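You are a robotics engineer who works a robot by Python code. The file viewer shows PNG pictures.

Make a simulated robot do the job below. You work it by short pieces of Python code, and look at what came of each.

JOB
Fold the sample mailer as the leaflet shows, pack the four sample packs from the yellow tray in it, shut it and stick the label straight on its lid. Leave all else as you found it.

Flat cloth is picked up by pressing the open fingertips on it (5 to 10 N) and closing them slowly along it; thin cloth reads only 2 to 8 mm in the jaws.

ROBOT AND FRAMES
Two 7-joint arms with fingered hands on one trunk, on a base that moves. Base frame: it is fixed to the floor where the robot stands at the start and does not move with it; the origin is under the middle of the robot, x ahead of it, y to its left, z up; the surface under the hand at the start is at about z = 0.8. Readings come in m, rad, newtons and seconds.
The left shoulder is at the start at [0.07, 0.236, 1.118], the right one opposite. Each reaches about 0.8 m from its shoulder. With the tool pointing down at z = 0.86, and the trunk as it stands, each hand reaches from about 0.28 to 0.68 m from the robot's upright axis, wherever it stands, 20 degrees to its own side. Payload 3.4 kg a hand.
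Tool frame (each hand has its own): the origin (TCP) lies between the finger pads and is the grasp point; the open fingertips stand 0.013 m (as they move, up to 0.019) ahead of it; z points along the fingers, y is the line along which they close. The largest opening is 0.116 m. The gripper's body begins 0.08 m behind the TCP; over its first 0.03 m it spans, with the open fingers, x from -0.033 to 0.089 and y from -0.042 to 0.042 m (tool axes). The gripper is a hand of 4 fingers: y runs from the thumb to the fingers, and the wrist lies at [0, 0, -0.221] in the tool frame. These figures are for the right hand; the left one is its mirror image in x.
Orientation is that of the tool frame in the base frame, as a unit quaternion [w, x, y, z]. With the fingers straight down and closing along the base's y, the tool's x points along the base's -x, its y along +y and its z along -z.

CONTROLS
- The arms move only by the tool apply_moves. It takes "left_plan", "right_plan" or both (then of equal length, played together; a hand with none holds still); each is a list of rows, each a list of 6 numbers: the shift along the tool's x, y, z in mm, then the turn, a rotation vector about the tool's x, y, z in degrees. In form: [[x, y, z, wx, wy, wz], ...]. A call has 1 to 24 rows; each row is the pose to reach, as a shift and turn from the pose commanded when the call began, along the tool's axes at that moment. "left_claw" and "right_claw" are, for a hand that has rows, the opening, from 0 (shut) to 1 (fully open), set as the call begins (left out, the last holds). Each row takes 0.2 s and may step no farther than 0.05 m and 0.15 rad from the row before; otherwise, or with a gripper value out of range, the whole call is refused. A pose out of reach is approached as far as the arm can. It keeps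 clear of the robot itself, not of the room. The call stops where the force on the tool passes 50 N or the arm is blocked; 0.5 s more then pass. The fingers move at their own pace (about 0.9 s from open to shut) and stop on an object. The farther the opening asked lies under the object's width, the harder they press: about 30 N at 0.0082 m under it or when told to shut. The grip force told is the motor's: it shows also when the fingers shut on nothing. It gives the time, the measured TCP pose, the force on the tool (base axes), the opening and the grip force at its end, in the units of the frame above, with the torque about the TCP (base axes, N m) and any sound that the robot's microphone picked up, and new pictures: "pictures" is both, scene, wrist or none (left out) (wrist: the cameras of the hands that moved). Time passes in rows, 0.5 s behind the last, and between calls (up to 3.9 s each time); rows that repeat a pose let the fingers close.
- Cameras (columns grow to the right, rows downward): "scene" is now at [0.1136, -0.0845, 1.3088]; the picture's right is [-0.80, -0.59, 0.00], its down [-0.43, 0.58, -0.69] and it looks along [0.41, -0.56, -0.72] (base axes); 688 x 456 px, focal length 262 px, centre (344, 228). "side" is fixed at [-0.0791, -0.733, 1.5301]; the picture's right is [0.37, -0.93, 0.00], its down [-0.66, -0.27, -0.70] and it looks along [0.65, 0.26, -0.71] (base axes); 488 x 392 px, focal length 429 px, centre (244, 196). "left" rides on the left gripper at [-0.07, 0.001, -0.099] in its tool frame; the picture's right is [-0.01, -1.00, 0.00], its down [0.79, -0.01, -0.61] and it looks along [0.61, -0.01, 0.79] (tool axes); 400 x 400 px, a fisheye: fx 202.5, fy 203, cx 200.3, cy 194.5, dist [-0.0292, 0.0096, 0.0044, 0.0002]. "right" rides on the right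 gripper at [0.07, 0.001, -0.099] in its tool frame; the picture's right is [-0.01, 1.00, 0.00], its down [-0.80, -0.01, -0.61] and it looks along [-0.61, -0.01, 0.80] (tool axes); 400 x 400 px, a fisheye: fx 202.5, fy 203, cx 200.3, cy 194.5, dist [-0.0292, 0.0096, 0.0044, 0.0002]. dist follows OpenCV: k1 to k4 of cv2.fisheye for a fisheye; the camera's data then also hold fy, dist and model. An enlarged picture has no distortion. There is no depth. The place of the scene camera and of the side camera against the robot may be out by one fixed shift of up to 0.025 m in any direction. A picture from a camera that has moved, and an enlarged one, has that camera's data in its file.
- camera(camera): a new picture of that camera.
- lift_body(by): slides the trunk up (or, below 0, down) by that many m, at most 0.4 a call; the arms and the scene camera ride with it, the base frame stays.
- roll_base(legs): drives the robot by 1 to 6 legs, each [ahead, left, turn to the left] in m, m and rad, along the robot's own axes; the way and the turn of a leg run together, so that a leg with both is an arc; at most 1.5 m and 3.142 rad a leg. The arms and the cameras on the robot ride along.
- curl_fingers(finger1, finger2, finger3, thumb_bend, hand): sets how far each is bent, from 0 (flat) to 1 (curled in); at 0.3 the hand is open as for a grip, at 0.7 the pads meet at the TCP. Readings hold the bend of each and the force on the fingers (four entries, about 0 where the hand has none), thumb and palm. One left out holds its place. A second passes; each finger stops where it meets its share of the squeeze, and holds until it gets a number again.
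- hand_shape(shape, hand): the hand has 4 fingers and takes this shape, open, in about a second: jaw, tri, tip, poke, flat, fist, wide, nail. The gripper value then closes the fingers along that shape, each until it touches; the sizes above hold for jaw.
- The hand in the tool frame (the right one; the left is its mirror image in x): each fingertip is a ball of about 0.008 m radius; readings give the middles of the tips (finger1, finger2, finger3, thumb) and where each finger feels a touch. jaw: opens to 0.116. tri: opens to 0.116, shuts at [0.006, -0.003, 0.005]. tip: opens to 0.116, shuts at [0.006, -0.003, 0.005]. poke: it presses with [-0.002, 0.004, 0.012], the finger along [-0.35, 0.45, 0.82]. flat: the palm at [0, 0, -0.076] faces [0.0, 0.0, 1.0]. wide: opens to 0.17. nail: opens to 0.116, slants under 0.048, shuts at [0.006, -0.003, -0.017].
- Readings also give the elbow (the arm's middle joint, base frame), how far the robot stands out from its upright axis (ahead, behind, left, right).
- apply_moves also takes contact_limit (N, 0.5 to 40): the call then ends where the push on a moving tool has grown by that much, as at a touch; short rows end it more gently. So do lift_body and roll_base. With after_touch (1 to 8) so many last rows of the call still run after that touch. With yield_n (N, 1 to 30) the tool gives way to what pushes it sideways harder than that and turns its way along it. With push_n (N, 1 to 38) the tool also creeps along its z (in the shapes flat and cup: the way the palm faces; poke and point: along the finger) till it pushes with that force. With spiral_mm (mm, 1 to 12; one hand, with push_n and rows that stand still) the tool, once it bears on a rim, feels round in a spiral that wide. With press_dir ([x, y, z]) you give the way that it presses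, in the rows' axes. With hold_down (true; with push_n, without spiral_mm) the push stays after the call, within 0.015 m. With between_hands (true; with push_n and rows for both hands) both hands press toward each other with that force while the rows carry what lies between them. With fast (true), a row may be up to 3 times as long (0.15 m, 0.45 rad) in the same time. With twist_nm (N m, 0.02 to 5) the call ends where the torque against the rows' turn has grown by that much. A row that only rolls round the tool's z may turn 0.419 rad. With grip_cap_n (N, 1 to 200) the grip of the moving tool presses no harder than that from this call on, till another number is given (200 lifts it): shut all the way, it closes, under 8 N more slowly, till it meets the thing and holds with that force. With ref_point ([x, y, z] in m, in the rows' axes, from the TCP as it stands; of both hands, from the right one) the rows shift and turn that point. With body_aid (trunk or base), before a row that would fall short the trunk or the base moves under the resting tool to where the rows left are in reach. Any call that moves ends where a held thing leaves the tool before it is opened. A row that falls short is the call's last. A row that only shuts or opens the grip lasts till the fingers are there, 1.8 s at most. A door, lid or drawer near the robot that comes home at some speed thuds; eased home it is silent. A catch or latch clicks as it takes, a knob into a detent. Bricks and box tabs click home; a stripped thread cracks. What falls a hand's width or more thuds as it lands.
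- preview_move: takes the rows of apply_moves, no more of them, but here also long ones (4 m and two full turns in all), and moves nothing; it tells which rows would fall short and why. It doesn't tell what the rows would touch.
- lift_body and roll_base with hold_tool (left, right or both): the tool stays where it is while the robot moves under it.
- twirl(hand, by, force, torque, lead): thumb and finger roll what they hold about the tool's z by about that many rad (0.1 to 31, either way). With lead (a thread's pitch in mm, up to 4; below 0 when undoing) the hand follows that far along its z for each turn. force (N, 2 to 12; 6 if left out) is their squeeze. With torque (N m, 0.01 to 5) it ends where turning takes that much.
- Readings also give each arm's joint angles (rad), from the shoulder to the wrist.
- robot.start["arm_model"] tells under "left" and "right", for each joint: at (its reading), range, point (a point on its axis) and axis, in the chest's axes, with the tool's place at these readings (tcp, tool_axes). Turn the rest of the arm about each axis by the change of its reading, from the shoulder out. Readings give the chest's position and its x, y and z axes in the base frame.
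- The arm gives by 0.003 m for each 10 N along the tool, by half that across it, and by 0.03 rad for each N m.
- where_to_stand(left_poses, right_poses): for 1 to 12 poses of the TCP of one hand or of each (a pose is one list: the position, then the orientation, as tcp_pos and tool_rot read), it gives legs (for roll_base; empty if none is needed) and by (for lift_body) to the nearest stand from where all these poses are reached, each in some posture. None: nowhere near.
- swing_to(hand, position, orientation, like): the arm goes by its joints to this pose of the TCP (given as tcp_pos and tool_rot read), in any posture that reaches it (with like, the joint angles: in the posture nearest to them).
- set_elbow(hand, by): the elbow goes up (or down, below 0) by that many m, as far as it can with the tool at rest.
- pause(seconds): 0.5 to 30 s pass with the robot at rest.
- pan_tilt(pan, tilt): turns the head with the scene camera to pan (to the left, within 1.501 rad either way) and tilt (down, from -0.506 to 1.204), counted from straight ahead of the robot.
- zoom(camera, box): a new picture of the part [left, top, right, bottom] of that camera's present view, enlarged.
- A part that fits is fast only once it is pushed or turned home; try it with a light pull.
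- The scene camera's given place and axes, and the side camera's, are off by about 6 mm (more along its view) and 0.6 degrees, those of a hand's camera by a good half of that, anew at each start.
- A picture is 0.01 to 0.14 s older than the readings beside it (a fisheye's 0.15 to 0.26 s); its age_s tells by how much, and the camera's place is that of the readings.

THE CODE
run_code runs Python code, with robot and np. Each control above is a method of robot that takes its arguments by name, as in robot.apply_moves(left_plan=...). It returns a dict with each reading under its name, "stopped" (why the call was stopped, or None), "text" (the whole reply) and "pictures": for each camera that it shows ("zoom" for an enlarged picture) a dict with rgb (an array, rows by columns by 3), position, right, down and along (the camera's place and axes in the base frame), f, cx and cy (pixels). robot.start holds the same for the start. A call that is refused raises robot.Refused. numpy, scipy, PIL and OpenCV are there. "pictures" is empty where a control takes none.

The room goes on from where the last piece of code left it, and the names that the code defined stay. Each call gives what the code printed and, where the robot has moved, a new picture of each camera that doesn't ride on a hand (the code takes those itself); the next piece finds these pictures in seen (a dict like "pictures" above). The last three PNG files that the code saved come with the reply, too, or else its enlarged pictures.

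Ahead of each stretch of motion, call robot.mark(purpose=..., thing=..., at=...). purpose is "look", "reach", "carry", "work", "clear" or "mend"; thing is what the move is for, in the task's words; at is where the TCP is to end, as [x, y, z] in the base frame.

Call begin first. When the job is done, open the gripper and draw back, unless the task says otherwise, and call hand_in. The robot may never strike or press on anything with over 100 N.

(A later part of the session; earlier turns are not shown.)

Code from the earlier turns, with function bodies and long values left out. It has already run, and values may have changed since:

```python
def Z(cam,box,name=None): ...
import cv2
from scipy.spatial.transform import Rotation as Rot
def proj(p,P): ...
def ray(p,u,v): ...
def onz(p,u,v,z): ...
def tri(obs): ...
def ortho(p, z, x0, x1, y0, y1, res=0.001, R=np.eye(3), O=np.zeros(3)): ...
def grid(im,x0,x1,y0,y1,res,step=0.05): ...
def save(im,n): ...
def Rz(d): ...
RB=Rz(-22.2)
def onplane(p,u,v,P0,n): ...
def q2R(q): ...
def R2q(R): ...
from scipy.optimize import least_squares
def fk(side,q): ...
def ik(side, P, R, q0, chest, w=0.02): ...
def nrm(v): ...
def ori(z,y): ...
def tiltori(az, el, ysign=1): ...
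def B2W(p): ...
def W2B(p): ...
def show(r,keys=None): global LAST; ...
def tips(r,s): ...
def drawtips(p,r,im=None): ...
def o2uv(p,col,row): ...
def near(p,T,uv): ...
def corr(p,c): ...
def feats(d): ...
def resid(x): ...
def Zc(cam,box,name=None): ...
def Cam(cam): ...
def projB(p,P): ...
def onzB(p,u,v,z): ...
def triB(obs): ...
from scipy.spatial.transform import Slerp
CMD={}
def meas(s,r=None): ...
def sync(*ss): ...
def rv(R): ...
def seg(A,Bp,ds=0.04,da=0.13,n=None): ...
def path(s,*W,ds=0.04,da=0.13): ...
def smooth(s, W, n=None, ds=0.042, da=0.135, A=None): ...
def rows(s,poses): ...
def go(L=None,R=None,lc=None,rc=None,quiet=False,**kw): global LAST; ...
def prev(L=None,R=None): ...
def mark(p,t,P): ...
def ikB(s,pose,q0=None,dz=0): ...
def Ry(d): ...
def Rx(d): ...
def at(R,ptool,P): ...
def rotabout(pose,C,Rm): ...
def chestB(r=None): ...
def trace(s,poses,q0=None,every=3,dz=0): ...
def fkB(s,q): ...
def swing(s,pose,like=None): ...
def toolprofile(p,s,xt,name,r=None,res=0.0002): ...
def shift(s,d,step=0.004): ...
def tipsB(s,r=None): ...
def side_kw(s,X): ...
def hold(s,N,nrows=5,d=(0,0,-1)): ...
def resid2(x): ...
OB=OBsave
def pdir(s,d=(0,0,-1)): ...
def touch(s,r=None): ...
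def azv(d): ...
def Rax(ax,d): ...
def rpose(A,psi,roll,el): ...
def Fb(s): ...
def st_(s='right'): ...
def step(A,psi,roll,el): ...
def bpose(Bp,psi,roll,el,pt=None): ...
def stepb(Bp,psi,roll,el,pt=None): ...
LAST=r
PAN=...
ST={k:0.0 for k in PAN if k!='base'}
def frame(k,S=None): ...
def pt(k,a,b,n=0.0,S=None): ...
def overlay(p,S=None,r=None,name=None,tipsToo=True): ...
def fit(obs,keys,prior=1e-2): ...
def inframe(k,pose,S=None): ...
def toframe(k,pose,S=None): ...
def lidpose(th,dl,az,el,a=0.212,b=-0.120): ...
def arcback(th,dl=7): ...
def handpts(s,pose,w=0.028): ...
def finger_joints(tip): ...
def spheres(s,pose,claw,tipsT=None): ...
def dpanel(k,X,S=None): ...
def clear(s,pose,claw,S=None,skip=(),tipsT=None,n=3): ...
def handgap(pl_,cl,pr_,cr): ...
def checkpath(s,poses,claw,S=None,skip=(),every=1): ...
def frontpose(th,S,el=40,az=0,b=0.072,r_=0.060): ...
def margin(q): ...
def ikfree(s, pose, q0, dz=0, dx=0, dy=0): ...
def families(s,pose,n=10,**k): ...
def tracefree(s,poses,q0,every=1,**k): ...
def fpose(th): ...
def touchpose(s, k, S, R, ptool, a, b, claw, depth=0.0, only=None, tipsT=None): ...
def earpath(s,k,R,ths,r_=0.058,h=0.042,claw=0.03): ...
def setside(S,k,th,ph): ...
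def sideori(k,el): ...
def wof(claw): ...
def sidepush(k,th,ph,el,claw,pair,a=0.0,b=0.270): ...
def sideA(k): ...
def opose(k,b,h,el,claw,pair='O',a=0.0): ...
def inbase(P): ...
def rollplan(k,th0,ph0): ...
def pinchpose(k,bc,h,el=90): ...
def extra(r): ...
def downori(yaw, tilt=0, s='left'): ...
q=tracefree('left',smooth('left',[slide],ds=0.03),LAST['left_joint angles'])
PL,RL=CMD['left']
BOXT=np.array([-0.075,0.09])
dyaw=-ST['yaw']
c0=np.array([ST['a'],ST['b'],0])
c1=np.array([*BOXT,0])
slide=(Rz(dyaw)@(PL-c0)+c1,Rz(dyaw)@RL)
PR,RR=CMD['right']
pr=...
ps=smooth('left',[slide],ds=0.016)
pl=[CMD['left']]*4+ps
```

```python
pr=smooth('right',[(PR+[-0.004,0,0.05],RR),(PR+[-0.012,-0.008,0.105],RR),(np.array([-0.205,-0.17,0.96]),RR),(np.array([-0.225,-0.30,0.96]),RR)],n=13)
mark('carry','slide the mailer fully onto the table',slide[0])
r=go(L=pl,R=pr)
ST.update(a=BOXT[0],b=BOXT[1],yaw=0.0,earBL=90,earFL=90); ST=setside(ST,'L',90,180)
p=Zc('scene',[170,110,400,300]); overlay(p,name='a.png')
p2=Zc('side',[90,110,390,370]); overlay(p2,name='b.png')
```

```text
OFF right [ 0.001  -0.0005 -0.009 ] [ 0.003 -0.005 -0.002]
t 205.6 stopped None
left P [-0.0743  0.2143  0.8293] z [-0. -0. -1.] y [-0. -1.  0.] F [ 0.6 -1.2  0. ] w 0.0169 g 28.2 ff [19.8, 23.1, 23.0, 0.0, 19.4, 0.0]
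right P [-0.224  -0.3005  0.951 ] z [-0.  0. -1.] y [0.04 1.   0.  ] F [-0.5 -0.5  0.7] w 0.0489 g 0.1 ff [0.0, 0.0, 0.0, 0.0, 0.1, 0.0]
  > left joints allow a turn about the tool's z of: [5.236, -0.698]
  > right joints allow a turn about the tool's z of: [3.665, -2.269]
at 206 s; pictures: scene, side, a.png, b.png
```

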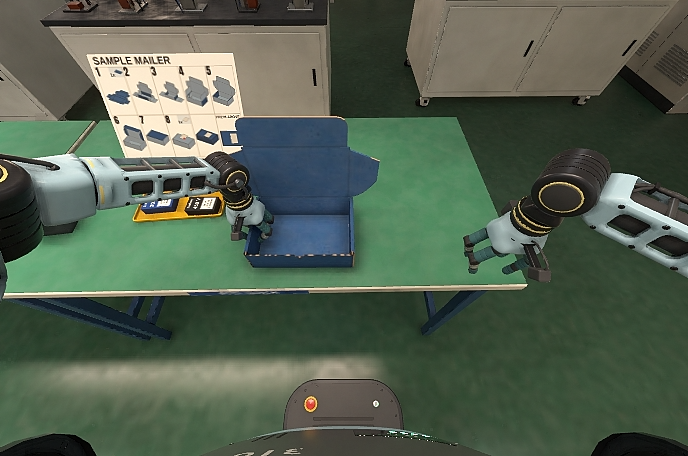

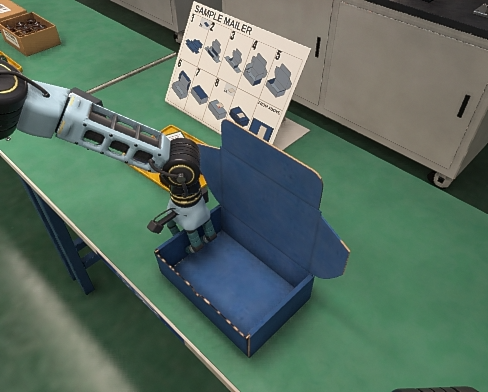

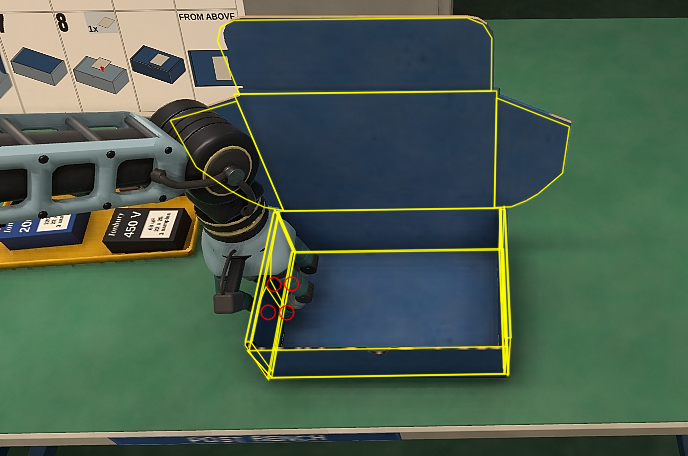

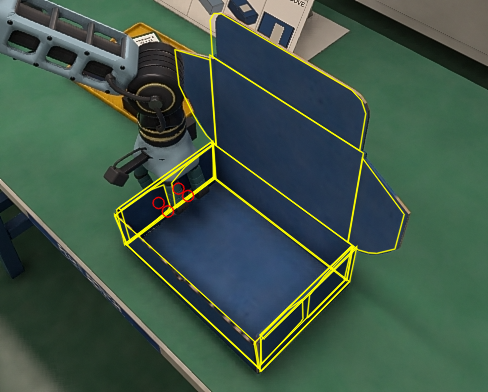

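```python
sync('right')
PL,RL=CMD['left']
W=[(PL+[-0.002,0,0.045],RL),(PL+[-0.012,0.004,0.088],RL),(np.array([-0.115,0.27,0.95]),downori(-35)),(np.array([-0.14,0.335,0.955]),downori(-82))]
pl=smooth('left',W,ds=0.035,da=0.14)
print(len(pl)); checkpath('left',pl,0.55,every=2)
tracefree('left',pl,LAST['left_joint angles'],every=4)
mark('clear','let go of the mailer',pl[-1][0])
r=go(L=[CMD['left']]*2+pl,lc=0.55)
p=Zc('scene',[170,110,400,300]); overlay(p,name='a.png')
p2=Zc('side',[140,190,260,310]); save(p2['rgb'],'b.png')
```

```text
13
0 [-0.076  0.215  0.864] [(23.8, 'dustL', 'box'), (24.5, 'lid', 'box')]
2 [-0.09   0.221  0.923] [(36.4, 'dustL', 'box'), (37.6, 'lid', 'box')]
4 [-0.103  0.243  0.942] [(47.4, 'innerL', 'tip0'), (47.4, 'spineL', 'tip0')]
6 [-0.115  0.27   0.95 ] [(55.7, 'sideL', 'tip1'), (55.7, 'spineL', 'tip1')]
8 [-0.125  0.292  0.953] [(65.2, 'sideL', 'tip1'), (65.2, 'spineL', 'tip1')]
10 [-0.133  0.314  0.954] [(79.8, 'dustL', 'pip2'), (82.3, 'sideL', 'tip1')]
12 [-0.14   0.335  0.955] [(89.3, 'dustL', 'pip2'), (106.1, 'sideL', 'tip1')]
    0 [ 1.5   0.69 -1.97  1.42 -1.56  1.13  2.32] 0.0 0.6 [-0.3   0.38  1.22]
    4 [ 1.64  0.91 -1.9   1.67 -1.56  1.29  2.01] 0.0 0.67 [-0.33  0.43  1.25]
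    8 [ 1.68  1.08 -1.92  1.77 -1.57  1.31  1.38] 0.0 0.64 [-0.37  0.46  1.25]
    12 [ 1.7   1.22 -1.93  1.8  -1.58  1.33  0.73] 0.0 0.63 [-0.4   0.47  1.25]
t 210.3 stopped None
left P [-0.1386  0.3354  0.9549] z [-0.  0. -1.] y [-0.99 -0.14  0.  ] F [-0.4 -0.7  0.6] w 0.0631 g 0.1 ff [0.0, 0.0, 0.0, 0.0, 0.1, 0.0]
right P [-0.2244 -0.3     0.9518] z [-0.  0. -1.] y [0.04 1.   0.  ] F [-0.1  0.1  0. ] w 0.0489 g 0.0 ff [0.0, 0.1, 0.1, 0.1, 0.0, 0.0]
  > left joints allow a turn about the tool's z of: [3.665, -2.269]
  > heard: click, click
at 210 s; pictures: scene, side, a.png, b.png
```

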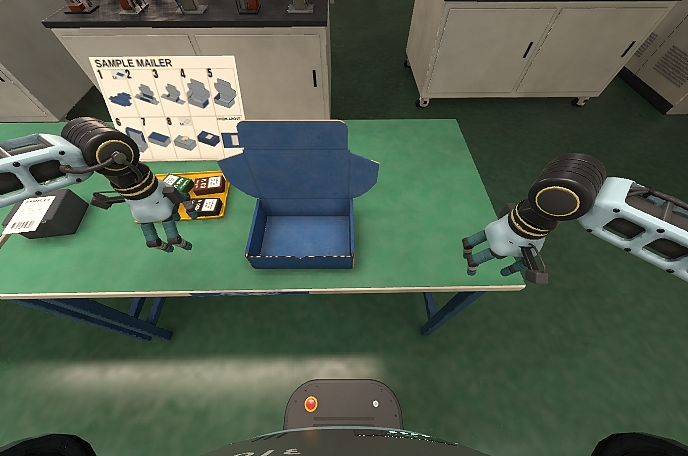

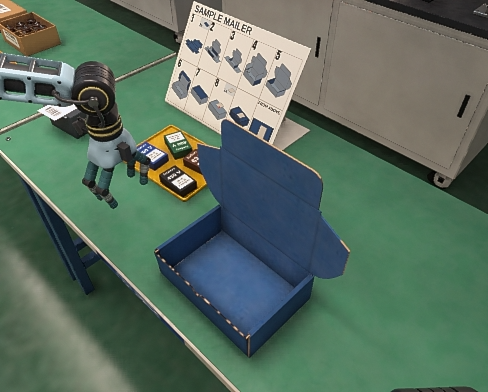

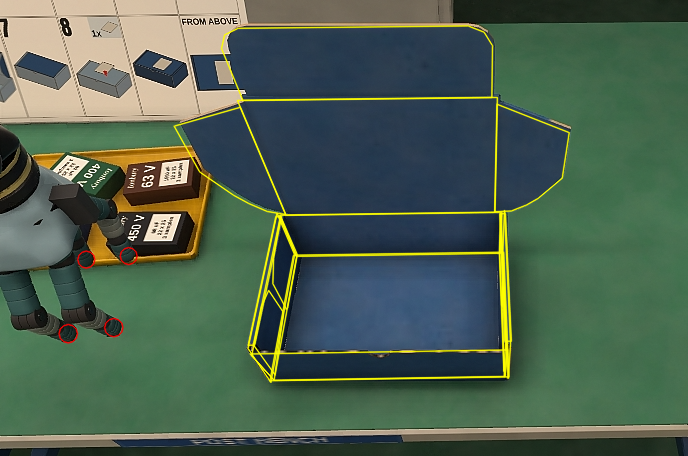

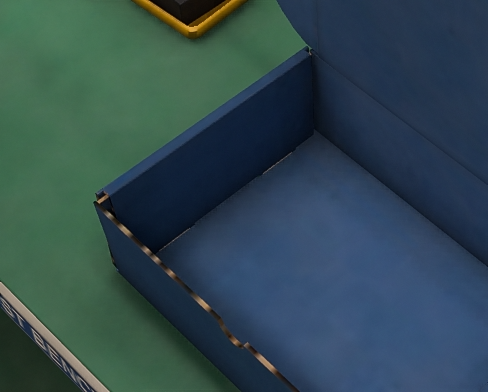

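```python
p=Zc('scene',[325,200,375,275]); save(p['rgb'],'a.png')
p1=Zc('scene',[240,195,290,275]); save(p1['rgb'],'b.png')
p2=Zc('side',[225,265,325,365]); save(p2['rgb'],'c.png')
```

```text
at 210 s; pictures: a.png, b.png, c.png
```

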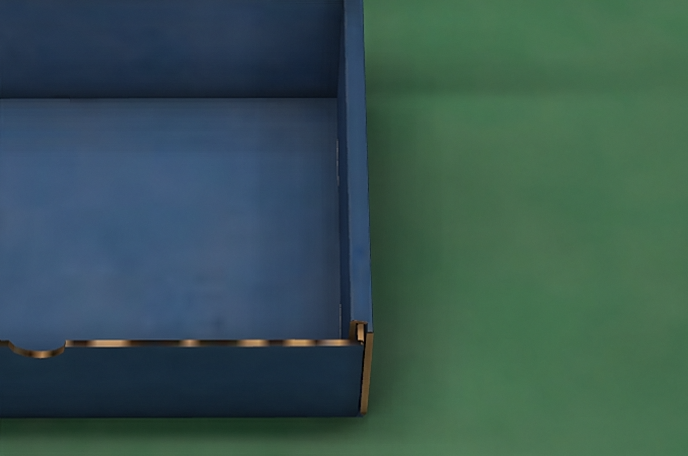

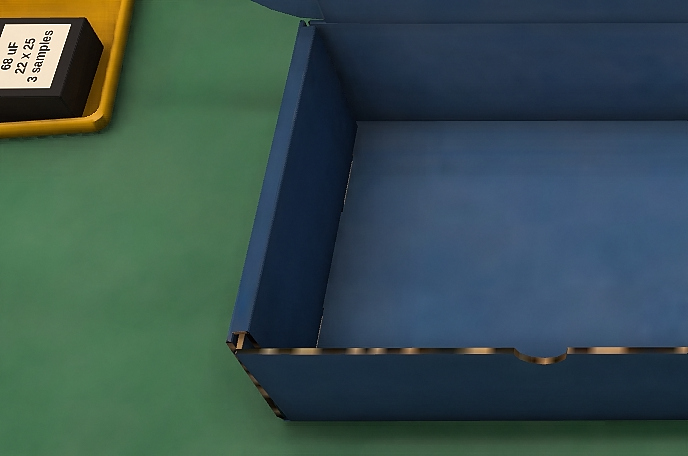

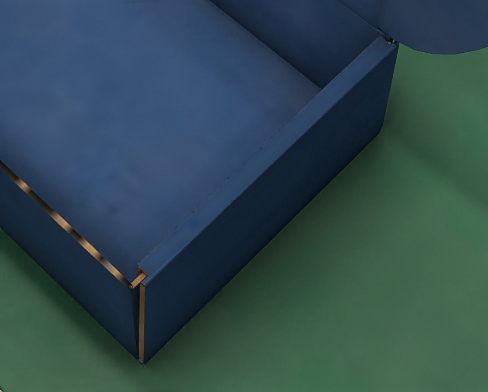

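```python
PK=[Zc('scene',[150,155,240,235]),Zc('side',[125,120,225,205])]
def drive(aB,bB,dturn=0.0,**kw):
    global LAST
    x,y,h=LAST['robot x, y, heading']; T=B2W([aB,bB,0])[:2]-[x,y]
    leg=[float(T[0]*np.cos(h)+T[1]*np.sin(h)),float(-T[0]*np.sin(h)+T[1]*np.cos(h)),float(dturn)]
    print('leg',np.round(leg,3)); r=robot.roll_base(legs=[leg],**kw); LAST=r; show(r); sync(); print(np.round(W2B([*r['robot x, y, heading'][:2],0]),3),r['robot x, y, heading']); return r
print(W2B([*LAST['robot x, y, heading'][:2],0]))
mark('reach','sample packs in the yellow tray',CMD['left'][0]+[0.138,0.096,0])
r=drive(-0.463,0.09)
pL=Cam('left'); save(pL['rgb'],'a.png')
p2=Zc('side',[125,120,225,205]); save(p2['rgb'],'b.png')
```

```text
[-0.60108007 -0.00844113  0.        ]
leg [0.137 0.1   0.   ]
t 212.6 stopped None
left P [-0.0019  0.4387  0.953 ] z [-0.  0. -1.] y [-0.99 -0.14  0.  ] F [-0.1  0.9  1.2] w 0.0631 g 0.0 ff [0.0, 0.0, 0.0, 0.0, 0.1, 0.1]
right P [-0.0859 -0.1993  0.9519] z [-0.  0. -1.] y [0.04 1.   0.  ] F [ 0.   0.4 -1.2] w 0.0489 g 0.0 ff [0.1, 0.0, 0.0, 0.0, 0.0, 0.0]
[-0.459  0.094  0.   ] [0.0026, -0.3809, -0.4]
at 213 s; pictures: scene, side, a.png, b.png
```

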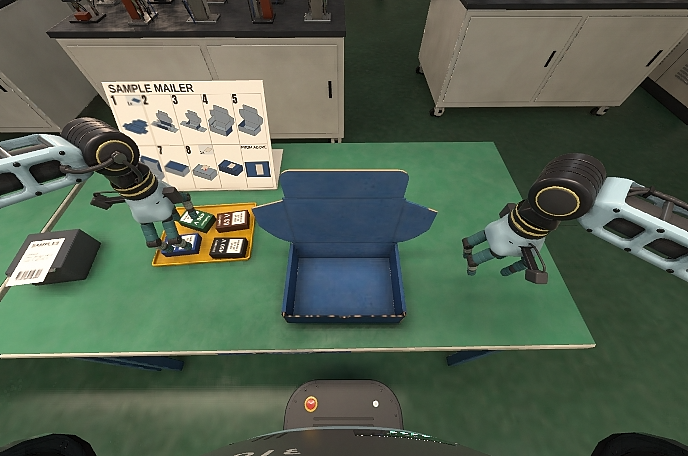

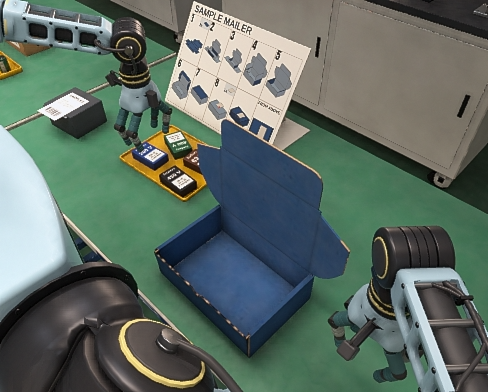

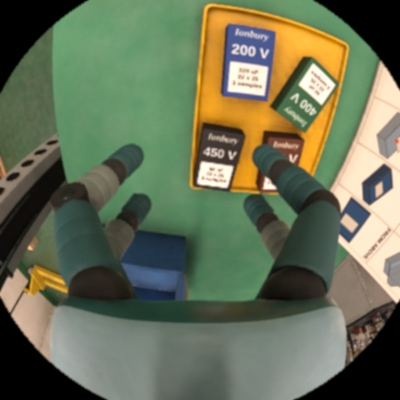

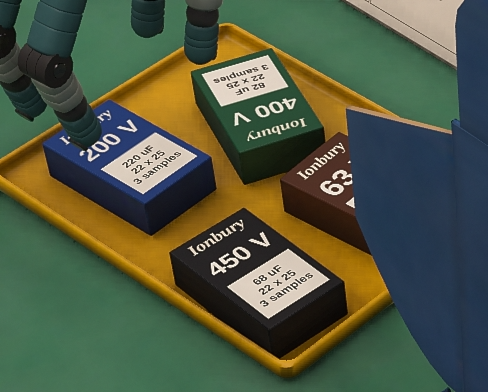

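```python
pS=Zc('scene',[165,200,260,265]); save(pS['rgb'],'a.png')
pD=p2
pH=Zc('left',[185,10,355,200]); save(pH['rgb'],'b.png')
save(cv2.resize(pD['rgb'],None,fx=2,fy=2,interpolation=cv2.INTER_CUBIC),'c.png')
print(pS['rgb'].shape,pH['rgb'].shape)
```

```text
(456, 688, 3) (400, 400, 3)
at 213 s; pictures: a.png, b.png, c.png
```

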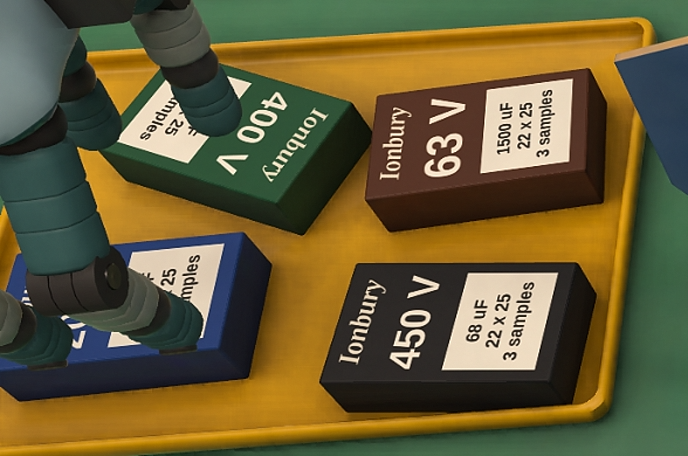

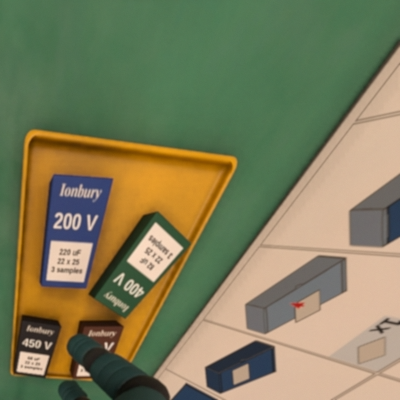

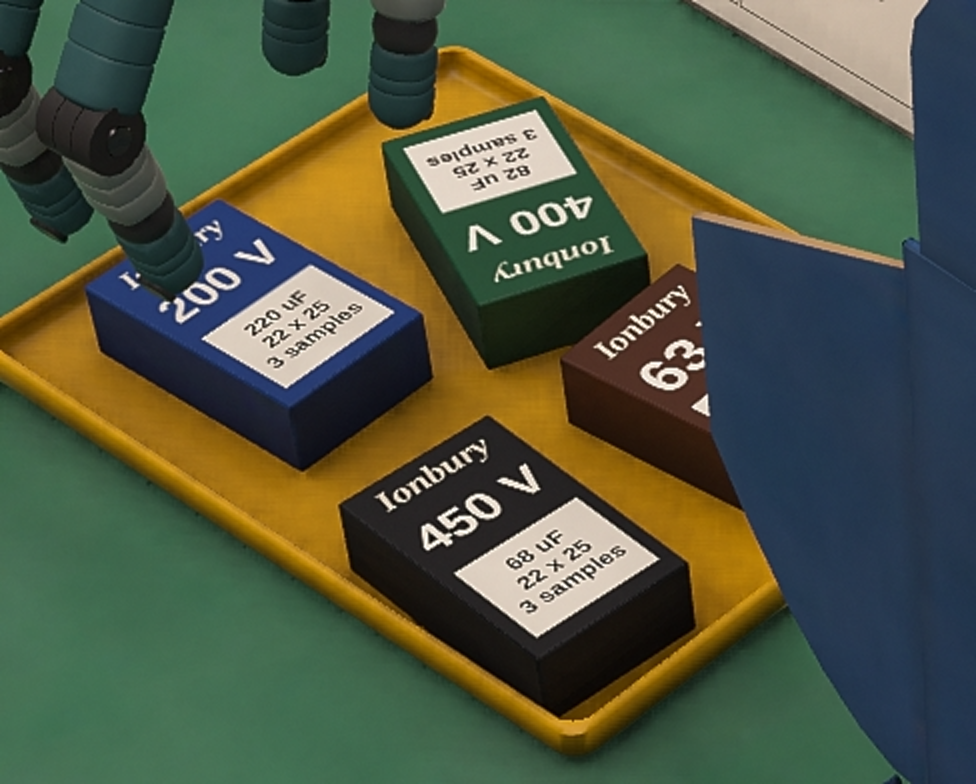

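```python
cn={'FL':(1,1),'FR':(1,-1),'NR':(-1,-1),'NL':(-1,1)}
O=[]
def add(p,k,top,sc=1,**c):
    for n_,(u,v) in c.items(): O.append((p,k,cn[n_],top,u/sc,v/sc))
add(pS,'brown',1,FL=(377,96),FR=(589,68),NR=(586,169),NL=(365,200)); add(pS,'brown',0,NL=(388,232),NR=(603,203),FR=(607,102))
add(pS,'black',1,FL=(356,264),FR=(576,262),NR=(551,378),NL=(319,380)); add(pS,'black',0,NL=(347,411),FR=(596,291))
add(pS,'blue',1,FR=(243,232),NR=(219,350)); add(pS,'blue',0,NR=(249,378),FR=(271,263),NL=(20,400))
add(pS,'green',1,NL=(100,151),NR=(275,202),FR=(349,100)); add(pS,'green',0,NR=(302,235),FR=(372,132))
add(pD,'blue',1,2,NL=(87,287),FL=(220,199),FR=(422,314),NR=(290,406)); add(pD,'blue',0,2,NR=(302,469),FR=(431,376),NL=(101,350))
add(pD,'black',1,2,NL=(341,506),FL=(487,416),FR=(688,559),NR=(537,657)); add(pD,'black',0,2,FR=(694,626),NL=(351,568))
add(pD,'green',1,2,NL=(383,142),FL=(542,97),FR=(646,251),NR=(478,306)); add(pD,'green',0,2,NR=(490,367),NL=(392,202))
add(pD,'brown',1,2,NL=(561,358),FL=(678,264)); add(pD,'brown',0,2,NL=(568,422))
names=['brown','green','black','blue']
def pk(x,k,c,top):
    i=names.index(k); a,b,y=x[4+3*i:7+3*i]; W,L,H,z0=x[:4]
    return np.array([a,b,z0+H*top])+Rz(y*1000)@np.array([c[0]*W/2,c[1]*L/2,0])
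x0=np.array([.051,.083,.03,.803, .117,.397,.008, .121,.5,-.017, .032,.389,0, .043,.52,0])
def res(x,sel=None): return np.concatenate([(projB(p,pk(x,k,c,t))-[u,v])/p['f']*np.linalg.norm(B2W(pk(x,k,c,t))-p['position'])*1000 for p,k,c,t,u,v in O if sel is None or p is sel])
s=least_squares(res,x0); print(np.round(s.x,4)); print(np.round(s.fun,1))
for sel in (pS,pD):
    s2=least_squares(lambda x:np.r_[res(x,sel),(x[3]-0.803)*1e4],x0); print(np.round(s2.x,4),np.round(np.abs(s2.fun).max(),1))
XP=s.x
im=pH['rgb'].copy()
for k_ in names:
    uv=projB(pH,np.array([pk(XP,k_,cn[n_],1) for n_ in ('FL','FR','NR','NL')])); cv2.polylines(im,[np.round((uv-.5)*16).astype(np.int32)],True,(0,255,255),1,cv2.LINE_AA,4)
save(cv2.resize(im,None,fx=2,fy=2),'a.png')
```

```text
[ 5.130e-02  8.390e-02  2.320e-02  8.059e-01  1.199e-01  4.020e-01
  9.100e-03  1.254e-01  5.059e-01 -1.870e-02  3.280e-02  3.935e-01
 -1.000e-04  4.350e-02  5.216e-01  6.000e-03]
[ 0.6  0.5 -0.3  0.4 -0.6  0.3  0.6  0.1  0.8  0.  -0.4 -0.4 -0.9  0.2
  0.4  0.1  0.1 -0.1 -0.8  0.9  0.6  1.2 -0.1  0.3 -0.6  0.7  0.7  0.5
 -0.1 -0.7 -0.6 -0.1  0.2  0.7  0.   0.6 -2.  -1.1  0.6  0.1  0.8  1.
  0.1 -0.5  0.8  1.5 -0.3 -0.2 -0.1  0.   0.3 -0.3  0.   0.   0.1 -0.1
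  0.6 -0.2 -0.1 -0.4 -0.3 -0.7  0.4 -0.5  0.5  0.2  0.9 -0.1  0.6 -0.9
  0.2 -0.5 -0.6  0.1  0.1 -0.5  0.6  0.1  0.8 -0.9 -0.  -0.6 -0.3  0.7
  0.1  0.   0.2 -0.1  0.4 -0.4]
[ 0.0517  0.0844  0.0232  0.803   0.1221  0.4034  0.0089  0.1275  0.508
 -0.0182  0.035   0.395  -0.      0.0453  0.5238  0.006 ] 2.4
[ 5.110e-02  8.390e-02  2.350e-02  8.030e-01  1.213e-01  4.044e-01
  8.800e-03  1.270e-01  5.085e-01 -1.920e-02  3.380e-02  3.957e-01
 -2.000e-04  4.500e-02  5.244e-01  5.900e-03] 0.9
at 213 s; pictures: a.png
```

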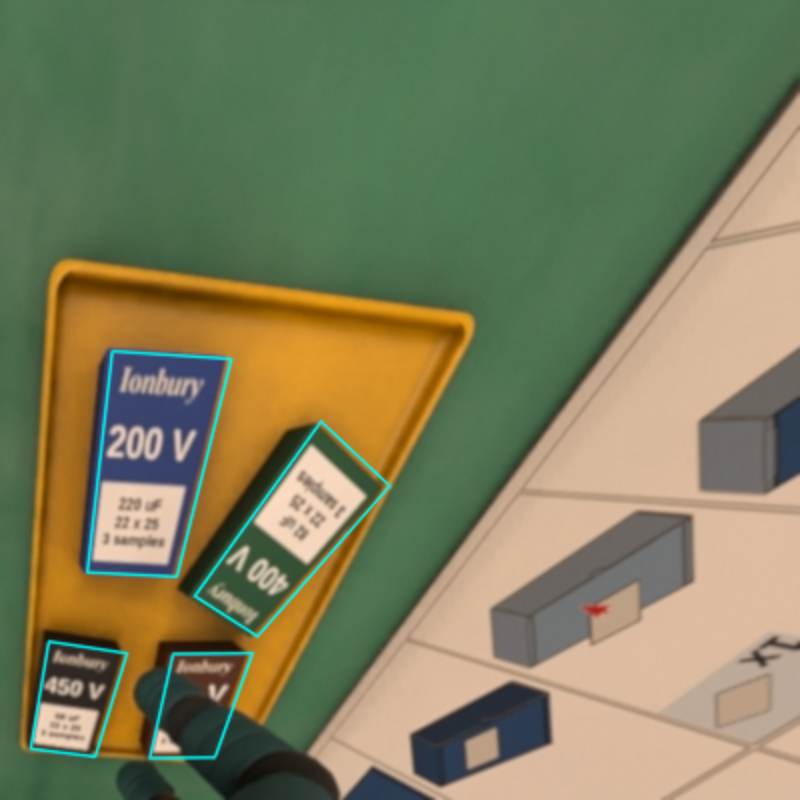

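```python
print(triB([(pS,598,407),(pD,573/2,735/2)]))
im=ortho(pS,0.814,-0.03,0.22,0.31,0.62,0.0005,R=RB,O=OB); im=grid(im,-0.03,0.22,0.31,0.62,0.0005,0.02); save(im,'a.png')
im=ortho(pD,0.814,-0.03,0.22,0.31,0.62,0.0005,R=RB,O=OB); im=grid(im,-0.03,0.22,0.31,0.62,0.0005,0.02); save(im,'b.png')
pp=Zc('side',[172,182,196,204]); save(pp['rgb'],'c.png')
```

```text
(array([0.0052, 0.339 , 0.8105]), [array([-0. ,  0.4]), array([ 0.4, -0.2])])
at 213 s; pictures: a.png, b.png, c.png
```

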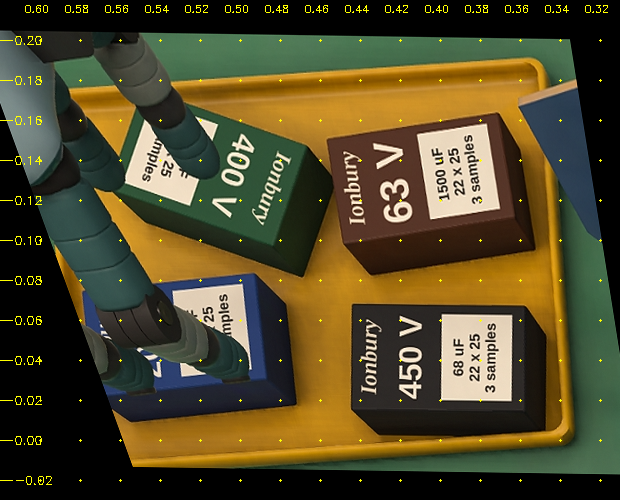

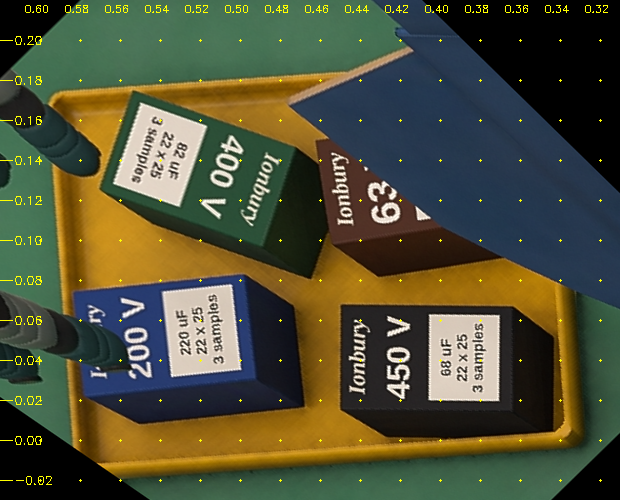

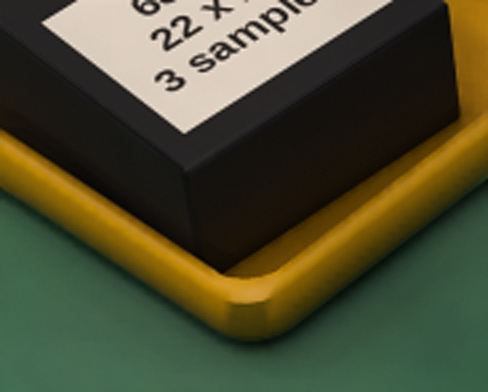

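```python
PW,PLn,PH=0.0513,0.084,0.0233
PACK={'brown':(0.1205,0.403,9.0),'green':(0.126,0.507,-18.7),'black':(0.0333,0.3945,0.0),'blue':(0.044,0.523,6.0)}
JOB={'brown':dict(y=-90,z=0.8215,to=(0.016,-0.054),op=0.55,rel=0.52),'blue':dict(y=-180,z=0.8235,to=(-0.041,-0.052),op=0.81,rel=0.77),
     'green':dict(y=-90,z=0.8235,to=(0.016,0.054),op=0.54,rel=0.52),'black':dict(y=-180,z=0.826,to=(-0.041,0.052),op=0.80,rel=0.77)}
def pickpose(k,dz=0): a,b,y=PACK[k]; return (np.array([a,b,JOB[k]['z']+dz]),downori(JOB[k]['y']+y))
def placepose(k,dz=0):
    P=pt('base',*JOB[k]['to']); return (np.array([P[0],P[1],JOB[k]['z']-0.0025+dz]),downori(JOB[k]['y']+ST['yaw']))
def Rmix(A,B,t): return Slerp([0,1],Rot.from_matrix([A,B]))(t).as_matrix()
def carry(k,A=None):
    P0,R0=pickpose(k); P1,R1=placepose(k)
    W=[(P0+[0,0,0.022],R0),(P0+[-0.025,0,0.06],Rmix(R0,R1,0.1))]
    if P0[0]>0.08: W+=[(np.array([0.0,max(0.385,P0[1]-0.08),0.91]),Rmix(R0,R1,0.4))]
    W+=[(np.array([-0.085,0.32,0.92]),Rmix(R0,R1,0.8)),(np.array([min(-0.105,P1[0]),0.225,0.922]),R1)]
    if P1[1]<0.09: W+=[(np.array([min(P1[0],-0.08),0.10,0.915]),R1)]
    W+=[(P1+[0,0.004,0.078],R1),(P1+[0,0,0.045],R1),(P1+[0,0,0.006],R1)]
    return smooth('left',W,A=A or (P0,R0),ds=0.034)
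def packclear(k,pose):
    Rp=pose[1]@downori(JOB[k]['y']).T; zb=-(JOB[k]['z']-0.8045)
    X=np.array([[u*PW/2,v*PLn/2,zb+w*PH] for u in(-1,0,1) for v in np.linspace(-1,1,5) for w in(0,1)])@Rp.T+pose[0]
    return min((round(dpanel(n_,X,ST).min()*1000,1),n_) for n_ in PAN if n_!='base')
ST['dustR']=10; ST['front']=86; ST['back']=90.5
q=np.array(LAST['left_joint angles'])
for k in JOB:
    c=carry(k); cl=JOB[k]['rel']; print(k,len(c))
    print('  hand',sorted([(clear('left',p_,cl,n=1,skip=('base','table'))[0],i) for i,p_ in enumerate(c)])[:3])
    print('  pack',sorted([(packclear(k,p_),i) for i,p_ in enumerate(c)])[:3])
    q=tracefree('left',[pickpose(k)]+c,q,every=8)
```

```text
brown 19
  hand [((2.0, 'lid', 'pip2'), 16), ((2.3, 'lid', 'pip2'), 17), ((2.6, 'back', 'pip2'), 18)]
  pack [((np.float64(23.5), 'spineL'), 11), ((np.float64(23.7), 'sideL'), 9), ((np.float64(24.1), 'innerL'), 12)]
    0 [ 1.33  0.55 -1.93  0.81 -1.38  1.08  0.43] 0.0 0.64 [-0.15  0.45  1.18]
    8 [ 1.55  1.13 -1.92  2.16 -1.79  1.27  1.11] 0.0 0.36 [-0.24  0.57  1.24]
    16 [ 1.37  0.19 -1.73  1.63 -1.78  1.39  1.48] 0.0 0.59 [-0.12  0.35  1.19]
    19 [ 1.04  0.07 -1.59  1.35 -2.08  1.41  1.34] 0.0 0.47 [-0.15  0.32  1.11]
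blue 20
  hand [((2.7, 'innerR', 'pip2'), 19), ((6.7, 'innerR', 'mid2'), 18), ((14.2, 'innerR', 'tip2'), 17)]
  pack [((np.float64(17.3), 'front'), 19), ((np.float64(19.6), 'front'), 18), ((np.float64(21.3), 'innerL'), 13)]
    0 [ 1.11  1.   -1.55  1.16 -1.66  1.14 -1.28] 0.0 0.87 [-0.23  0.55  1.17]
    8 [ 1.21  1.22 -1.54  2.11 -1.84  1.37 -0.61] 0.0 0.4 [-0.27  0.58  1.21]
    16 [ 1.38  0.36 -1.75  1.93 -1.83  1.41  0.06] 0.0 0.58 [-0.13  0.4   1.19]
    20 [ 1.05  0.13 -1.68  1.58 -2.1   1.42 -0.03] 0.0 0.53 [-0.15  0.33  1.11]
green 18
  hand [((2.0, 'lid', 'pip2'), 15), ((2.3, 'lid', 'pip2'), 16), ((2.6, 'back', 'pip2'), 17)]
  pack [((np.float64(13.6), 'innerL'), 14), ((np.float64(18.8), 'innerL'), 13), ((np.float64(21.7), 'spineL'), 11)]
    0 [ 1.16  0.47 -1.41  0.29 -1.65  1.21 -0.51] 0.007 0.26 [-0.15  0.43  1.15]
    8 [ 1.38  1.21 -1.71  2.   -1.77  1.31  0.7 ] 0.0 0.51 [-0.26  0.58  1.22]
    16 [ 1.3   0.5  -1.7   1.82 -1.87  1.39  1.38] 0.0 0.62 [-0.14  0.43  1.18]
    18 [ 1.22  0.43 -1.8   1.68 -1.95  1.25  1.36] 0.0 0.75 [-0.14  0.42  1.15]
black 14
  hand [((2.7, 'innerL', 'pip0'), 13), ((7.2, 'innerL', 'mid0'), 12), ((10.0, 'innerL', 'tip0'), 11)]
  pack [((np.float64(14.3), 'innerL'), 10), ((np.float64(16.9), 'spineL'), 9), ((np.float64(17.3), 'front'), 13)]
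    0 [ 1.3   0.9  -1.83  1.44 -1.69  1.09 -0.96] 0.0 0.73 [-0.2   0.53  1.19]
    8 [ 1.46  0.97 -1.84  2.23 -1.85  1.33 -0.25] 0.0 0.28 [-0.21  0.54  1.22]
    14 [ 1.23  0.47 -1.87  1.88 -2.02  1.26 -0.02] 0.0 0.63 [-0.15  0.43  1.16]
at 213 s; pictures: none, as the robot has not moved
```

```python
JOB={'brown':dict(y=-90,z=0.8215,to=(0.012,0.0535),op=0.55,rel=0.51,lean=0),'blue':dict(y=-180,z=0.8225,to=(-0.045,0.0535),op=0.81,rel=0.77,lean=4),
     'green':dict(y=-90,z=0.8235,to=(0.012,-0.0535),op=0.54,rel=0.51,lean=0),'black':dict(y=-180,z=0.8235,to=(-0.045,-0.0535),op=0.80,rel=0.77,lean=-4)}
def gripR(k): return Rx(JOB[k]['lean'])@downori(JOB[k]['y'])
def gripP(k): return np.array([0,0,JOB[k]['z']-0.005])-gripR(k)@[0,0,0.005]
def pickpose(k,dz=0): a,b,y=PACK[k]; return (np.array([a,b,dz])+Rz(y)@gripP(k),Rz(y)@gripR(k))
def placepose(k,dz=0):
    P=pt('base',*JOB[k]['to']); return (np.array([P[0],P[1],dz-0.0025])+Rz(ST['yaw'])@gripP(k),Rz(ST['yaw'])@gripR(k))
def carry(k,A=None):
    P0,R0=pickpose(k); P1,R1=placepose(k)
    W=[(P0+[0,0,0.022],R0),(P0+[-0.025,0,0.06],Rmix(R0,R1,0.1))]
    if P0[0]>0.08: W+=[(np.array([0.0,max(0.385,P0[1]-0.08),0.91]),Rmix(R0,R1,0.4))]
    W+=[(np.array([-0.085,0.32,0.92]),Rmix(R0,R1,0.8)),(np.array([min(-0.10,P1[0]),0.225,0.925]),R1)]
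    if P1[1]<0.09: W+=[(np.array([min(P1[0],-0.085),0.10,0.918]),R1)]
    else: W+=[(np.array([min(P1[0],-0.082),0.165,0.92]),R1)]
    W+=[(P1+[-0.004*(P1[0]>-0.1),0.002,0.078],R1),(P1+[0,0,0.045],R1),(P1+[0,0,0.006],R1)]
    return smooth('left',W,A=A or (P0,R0),ds=0.034)
def packclear(k,pose):
    Rp=pose[1]@gripR(k).T; zb=-(JOB[k]['z']-0.8045)
    X=np.array([[u*PW/2,v*PLn/2,zb+w*PH] for u in(-1,0,1) for v in np.linspace(-1,1,5) for w in(0,1)])@Rp.T+pose[0]
    return min((round(float(dpanel(n_,X,ST).min())*1000,1),n_) for n_ in PAN if n_!='base')
print(gripR('blue')[:,2])
q=np.array(LAST['left_joint angles'])
for k in JOB:
    c=carry(k); cl=JOB[k]['rel']; print(k,len(c))
    print('  hand',sorted([(clear('left',p_,cl,n=1,skip=('base','table'))[0],i) for i,p_ in enumerate(c)])[:3])
    print('  pack',sorted([(packclear(k,p_),i) for i,p_ in enumerate(c)])[:3])
    q=tracefree('left',[pickpose(k)]+c,q,every=5,dz=-0.06)
pS=Zc('scene',[240,155,450,335]); overlay(pS,name='a.png')
pD=Zc('side',[140,105,370,370]); overlay(pD,name='b.png')
```

```text
[ 0.          0.06975647 -0.99756405]
brown 16
  hand [((6.5, 'lid', 'pip2'), 14), ((6.8, 'back', 'pip2'), 15), ((9.3, 'lid', 'pip2'), 13)]
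  pack [((22.9, 'innerL'), 12), ((25.5, 'innerL'), 13), ((25.6, 'innerL'), 11)]
    0 [ 1.44  0.66 -1.88  1.   -1.45  1.19  0.51] 0.0 0.69 [-0.16  0.47  1.15]
    5 [ 1.64  1.12 -1.84  1.84 -1.59  1.37  0.83] 0.0 0.64 [-0.24  0.56  1.19]
    10 [ 1.65  0.97 -1.81  2.25 -1.65  1.41  1.3 ] 0.0 0.26 [-0.21  0.54  1.2 ]
    15 [ 1.5   0.47 -1.83  1.86 -1.72  1.31  1.43] 0.0 0.65 [-0.13  0.43  1.16]
    16 [ 1.45  0.45 -1.89  1.81 -1.77  1.24  1.43] 0.0 0.68 [-0.13  0.42  1.15]
blue 17
  hand [((4.5, 'innerL', 'pip0'), 16), ((8.0, 'innerL', 'tip0'), 15), ((10.2, 'innerL', 'tip0'), 14)]
  pack [((13.3, 'front'), 16), ((15.6, 'front'), 15), ((18.0, 'front'), 14)]
    0 [ 1.46  1.07 -1.88  1.33 -1.6   1.19 -1.16] 0.0 0.68 [-0.23  0.56  1.16]
    5 [ 1.61  1.33 -1.82  1.89 -1.68  1.42 -0.92] 0.0 0.59 [-0.29  0.59  1.19]
    10 [ 1.78  1.01 -1.96  2.26 -1.64  1.41 -0.3 ] 0.0 0.25 [-0.22  0.55  1.21]
    15 [ 1.63  0.45 -1.88  2.07 -1.65  1.37  0.07] 0.0 0.44 [-0.13  0.42  1.2 ]
    17 [ 1.5   0.4  -1.97  1.98 -1.81  1.28  0.07] 0.0 0.53 [-0.13  0.41  1.16]
green 21
  hand [((6.5, 'lid', 'pip2'), 19), ((6.8, 'back', 'pip2'), 20), ((9.2, 'lid', 'pip2'), 18)]
  pack [((24.1, 'spineL'), 11), ((24.5, 'innerL'), 13), ((25.6, 'sideL'), 12)]
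    0 [ 1.4   0.69 -1.85  0.7  -1.36  1.22 -0.32] 0.0 0.67 [-0.16  0.48  1.14]
    5 [ 1.69  1.15 -1.91  1.65 -1.54  1.34  0.28] 0.0 0.66 [-0.25  0.57  1.2 ]
    10 [ 1.74  1.16 -1.92  2.23 -1.64  1.38  1.  ] 0.0 0.29 [-0.25  0.57  1.2 ]
    15 [ 1.66  0.58 -1.8   2.08 -1.6   1.37  1.51] 0.0 0.44 [-0.14  0.45  1.2 ]
    20 [ 1.38  0.12 -1.7   1.55 -1.76  1.42  1.48] 0.0 0.52 [-0.12  0.33  1.13]
    21 [ 1.26  0.11 -1.68  1.5  -1.87  1.42  1.45] 0.0 0.51 [-0.13  0.33  1.1 ]
black 17
  hand [((4.5, 'innerR', 'pip2'), 16), ((8.0, 'innerR', 'tip2'), 15), ((13.4, 'innerR', 'tip2'), 14)]
  pack [((13.3, 'front'), 16), ((15.6, 'front'), 15), ((18.0, 'front'), 14)]
    0 [ 1.35  1.01 -1.73  1.55 -1.63  1.19 -1.  ] 0.0 0.81 [-0.22  0.55  1.15]
    5 [ 1.55  1.25 -1.73  2.15 -1.63  1.37 -0.65] 0.0 0.36 [-0.27  0.58  1.18]
    10 [ 1.53  0.8  -1.69  2.26 -1.68  1.41 -0.09] 0.0 0.25 [-0.18  0.51  1.18]
    15 [ 1.46  0.2  -1.71  1.85 -1.73  1.38  0.11] 0.0 0.61 [-0.12  0.36  1.16]
    17 [ 1.28  0.19 -1.75  1.76 -1.9   1.33  0.07] 0.0 0.59 [-0.13  0.35  1.11]
at 213 s; pictures: a.png, b.png
```

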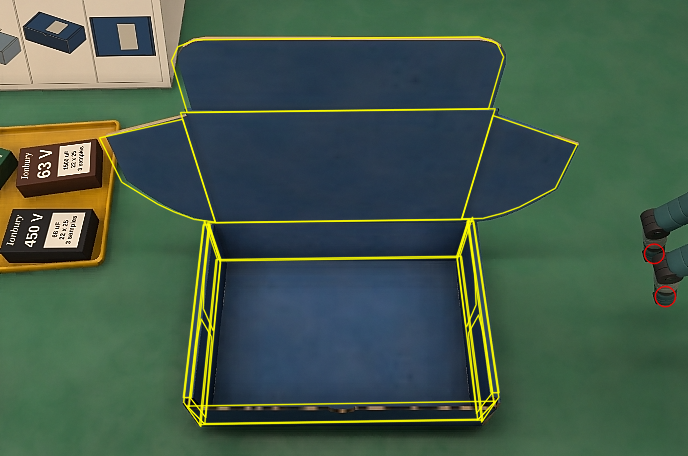

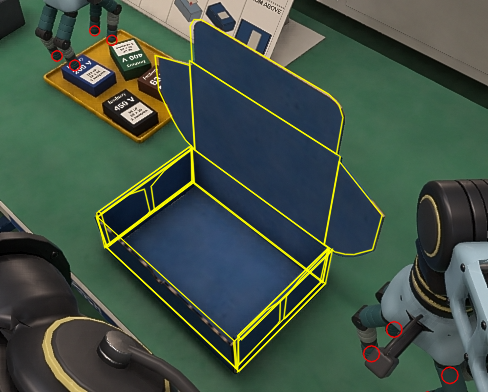

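```python
q1=Zc('scene',[272,232,416,330]); save(q1['rgb'],'a.png')
q2=Zc('scene',[246,160,446,255]); save(q2['rgb'],'b.png')
q3=Zc('side',[150,190,330,365]); save(cv2.resize(q3['rgb'],None,fx=2,fy=2,interpolation=cv2.INTER_CUBIC),'c.png')
```

```text
at 213 s; pictures: a.png, b.png, c.png
```

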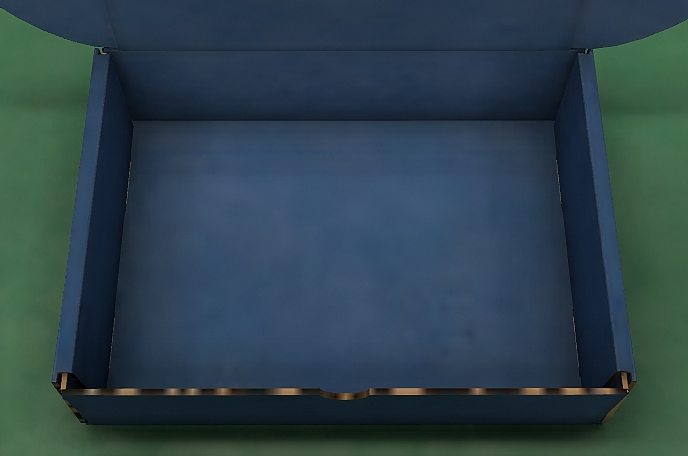

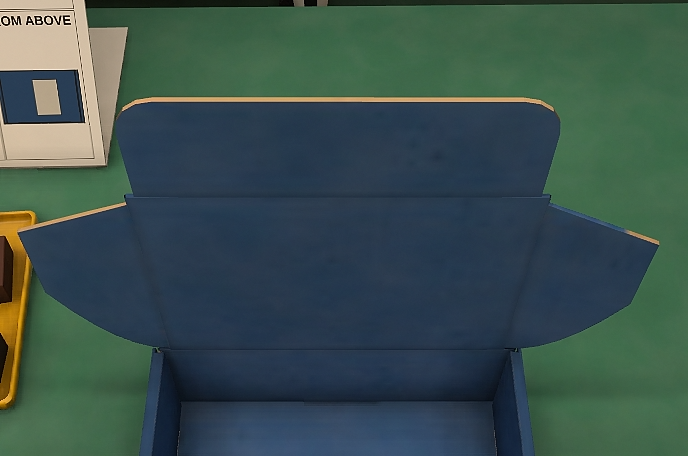

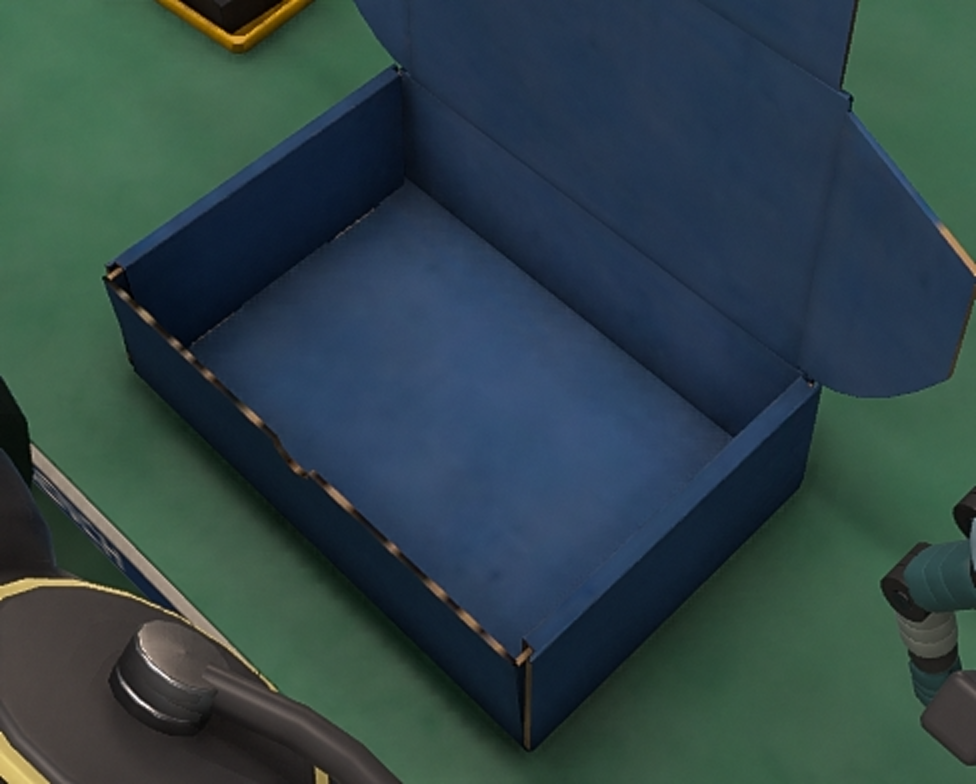

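```python
T={'inBL':((133,121),(406,183)),'fTL':((61,391),(106,279)),'fTR':((627,391),(517,664)),'notchR':((369,390),(315,474)),'spFL':((73,371),(126,266)),'spFR':((616,371),(522,640)),'spBL':((109,54),(401,71)),'spBR':((579,53),(803,376)),'oFR':((636,381),(532,651)),'oFL':((53,381),(105,267))}
for k_,(a_,b_) in T.items():
    X,r_=triB([(q1,*a_),(q3,b_[0]/2,b_[1]/2)]); print(k_,X,np.round(r_,1).tolist())
print('inB',onzB(q1,133,121,0.802),onzB(q1,555,120,0.802), 'inF',onzB(q1,107,387,0.802),onzB(q1,581,387,0.802))
print('side floor', onzB(q3,406/2,183/2,0.802),onzB(q3,529/2,750/2,0.8),onzB(q3,803/2,487/2,0.8),onzB(q3,133/2,369/2,0.8))
print('scene floor', onzB(q1,86,424,0.8),onzB(q1,603,424,0.8))
```

```text
inBL [0.0054 0.2084 0.8039] [[-0.2, 2.2], [0.9, -0.9]]
fTL [-0.1649  0.2164  0.8761] [[-0.2, 0.8], [0.4, -0.2]]
fTR [-0.169  -0.0357  0.8776] [[-0.1, 0.1], [0.1, -0.1]]
notchR [-0.1663  0.079   0.8753] [[-0.1, 0.5], [0.3, -0.2]]
spFL [-0.1579  0.2102  0.8839] [[0.0, -0.3], [-0.0, 0.1]]
spFR [-0.1613 -0.0314  0.8801] [[-0.1, 1.2], [0.6, -0.5]]
spBL [0.0051 0.2091 0.8839] [[0.1, -0.9], [-0.3, 0.4]]
spBR [ 0.0023 -0.0346  0.8826] [[-0.0, -0.3], [-0.1, 0.1]]
oFR [-0.1656 -0.0387  0.8854] [[0.2, -2.7], [-1.1, 1.0]]
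oFL [-0.1618  0.2198  0.879 ] [[-0.5, 2.0], [0.9, -0.6]]
inB [0.00778107 0.20873868 0.802     ] [ 0.00467822 -0.03404847  0.802     ] inF [-0.14267959  0.20980138  0.802     ] [-0.14641423 -0.03031345  0.802     ]
side floor [0.00506927 0.20933796 0.802     ] [-0.16373175 -0.03793269  0.8       ] [ 0.00742417 -0.04235849  0.8       ] [-0.16069837  0.21993265  0.8       ]
scene floor [-0.16018268  0.21899126  0.8       ] [-0.16420637 -0.03945485  0.8       ]
at 213 s; pictures: none, as the robot has not moved
```

```python
ST.update(a=-0.0775,b=0.0886,yaw=-0.8,front=85.5)
P0,R0=pickpose('brown')
mark('reach','brown 63 V sample pack',P0)
LAST=robot.lift_body(by=-0.06); show(LAST); sync()
ap=smooth('left',[(P0+[-0.02,0.006,0.055],R0),(P0+[0,0,0.028],R0),(P0,R0)],ds=0.022)
print([np.round(x[0],3).tolist() for x in ap])
r=go(L=ap,lc=JOB['brown']['op'])
pH=Cam('left'); im=drawtips(pH,LAST,pH['rgb'].copy()); save(cv2.resize(im,None,fx=2,fy=2),'a.png')
pS=Zc('scene',[165,160,290,250]); save(pS['rgb'],'b.png')
```

```text
t 213.8 stopped None
left P [-1.000e-04  4.383e-01  8.956e-01] z [-0.  0. -1.] y [-0.99 -0.14  0.  ] F [ 0.4 -1.5  0.8] w 0.0631 g 0.1 ff [0.0, 0.0, 0.0, 0.0, 0.0, 0.0]
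right P [-0.0846 -0.197   0.8928] z [-0.  0. -1.] y [0.04 1.   0.  ] F [0.6 0.8 0.3] w 0.0489 g 0.1 ff [0.0, 0.0, 0.1, 0.1, 0.1, 0.1]
[[0.024, 0.431, 0.895], [0.046, 0.425, 0.892], [0.066, 0.419, 0.888], [0.084, 0.414, 0.883], [0.1, 0.409, 0.877], [0.115, 0.405, 0.863], [0.12, 0.403, 0.843], [0.12, 0.403, 0.822]]
t 215.9 stopped None
left P [0.1211 0.4045 0.8189] z [-0. -0. -1.] y [-0.99 -0.16  0.  ] F [ 0.4 -0.3  0.2] w 0.0631 g 0.0 ff [0.1, 0.0, 0.0, 0.0, 0.0, 0.1]
right P [-0.0846 -0.1996  0.892 ] z [-0.  0. -1.] y [0.04 1.   0.  ] F [-1.   0.3  0.4] w 0.0489 g 0.0 ff [0.0, 0.1, 0.1, 0.0, 0.0, 0.1]
  > left joints allow a turn about the tool's z of: [3.491, -2.443]
at 216 s; pictures: scene, side, a.png, b.png
```

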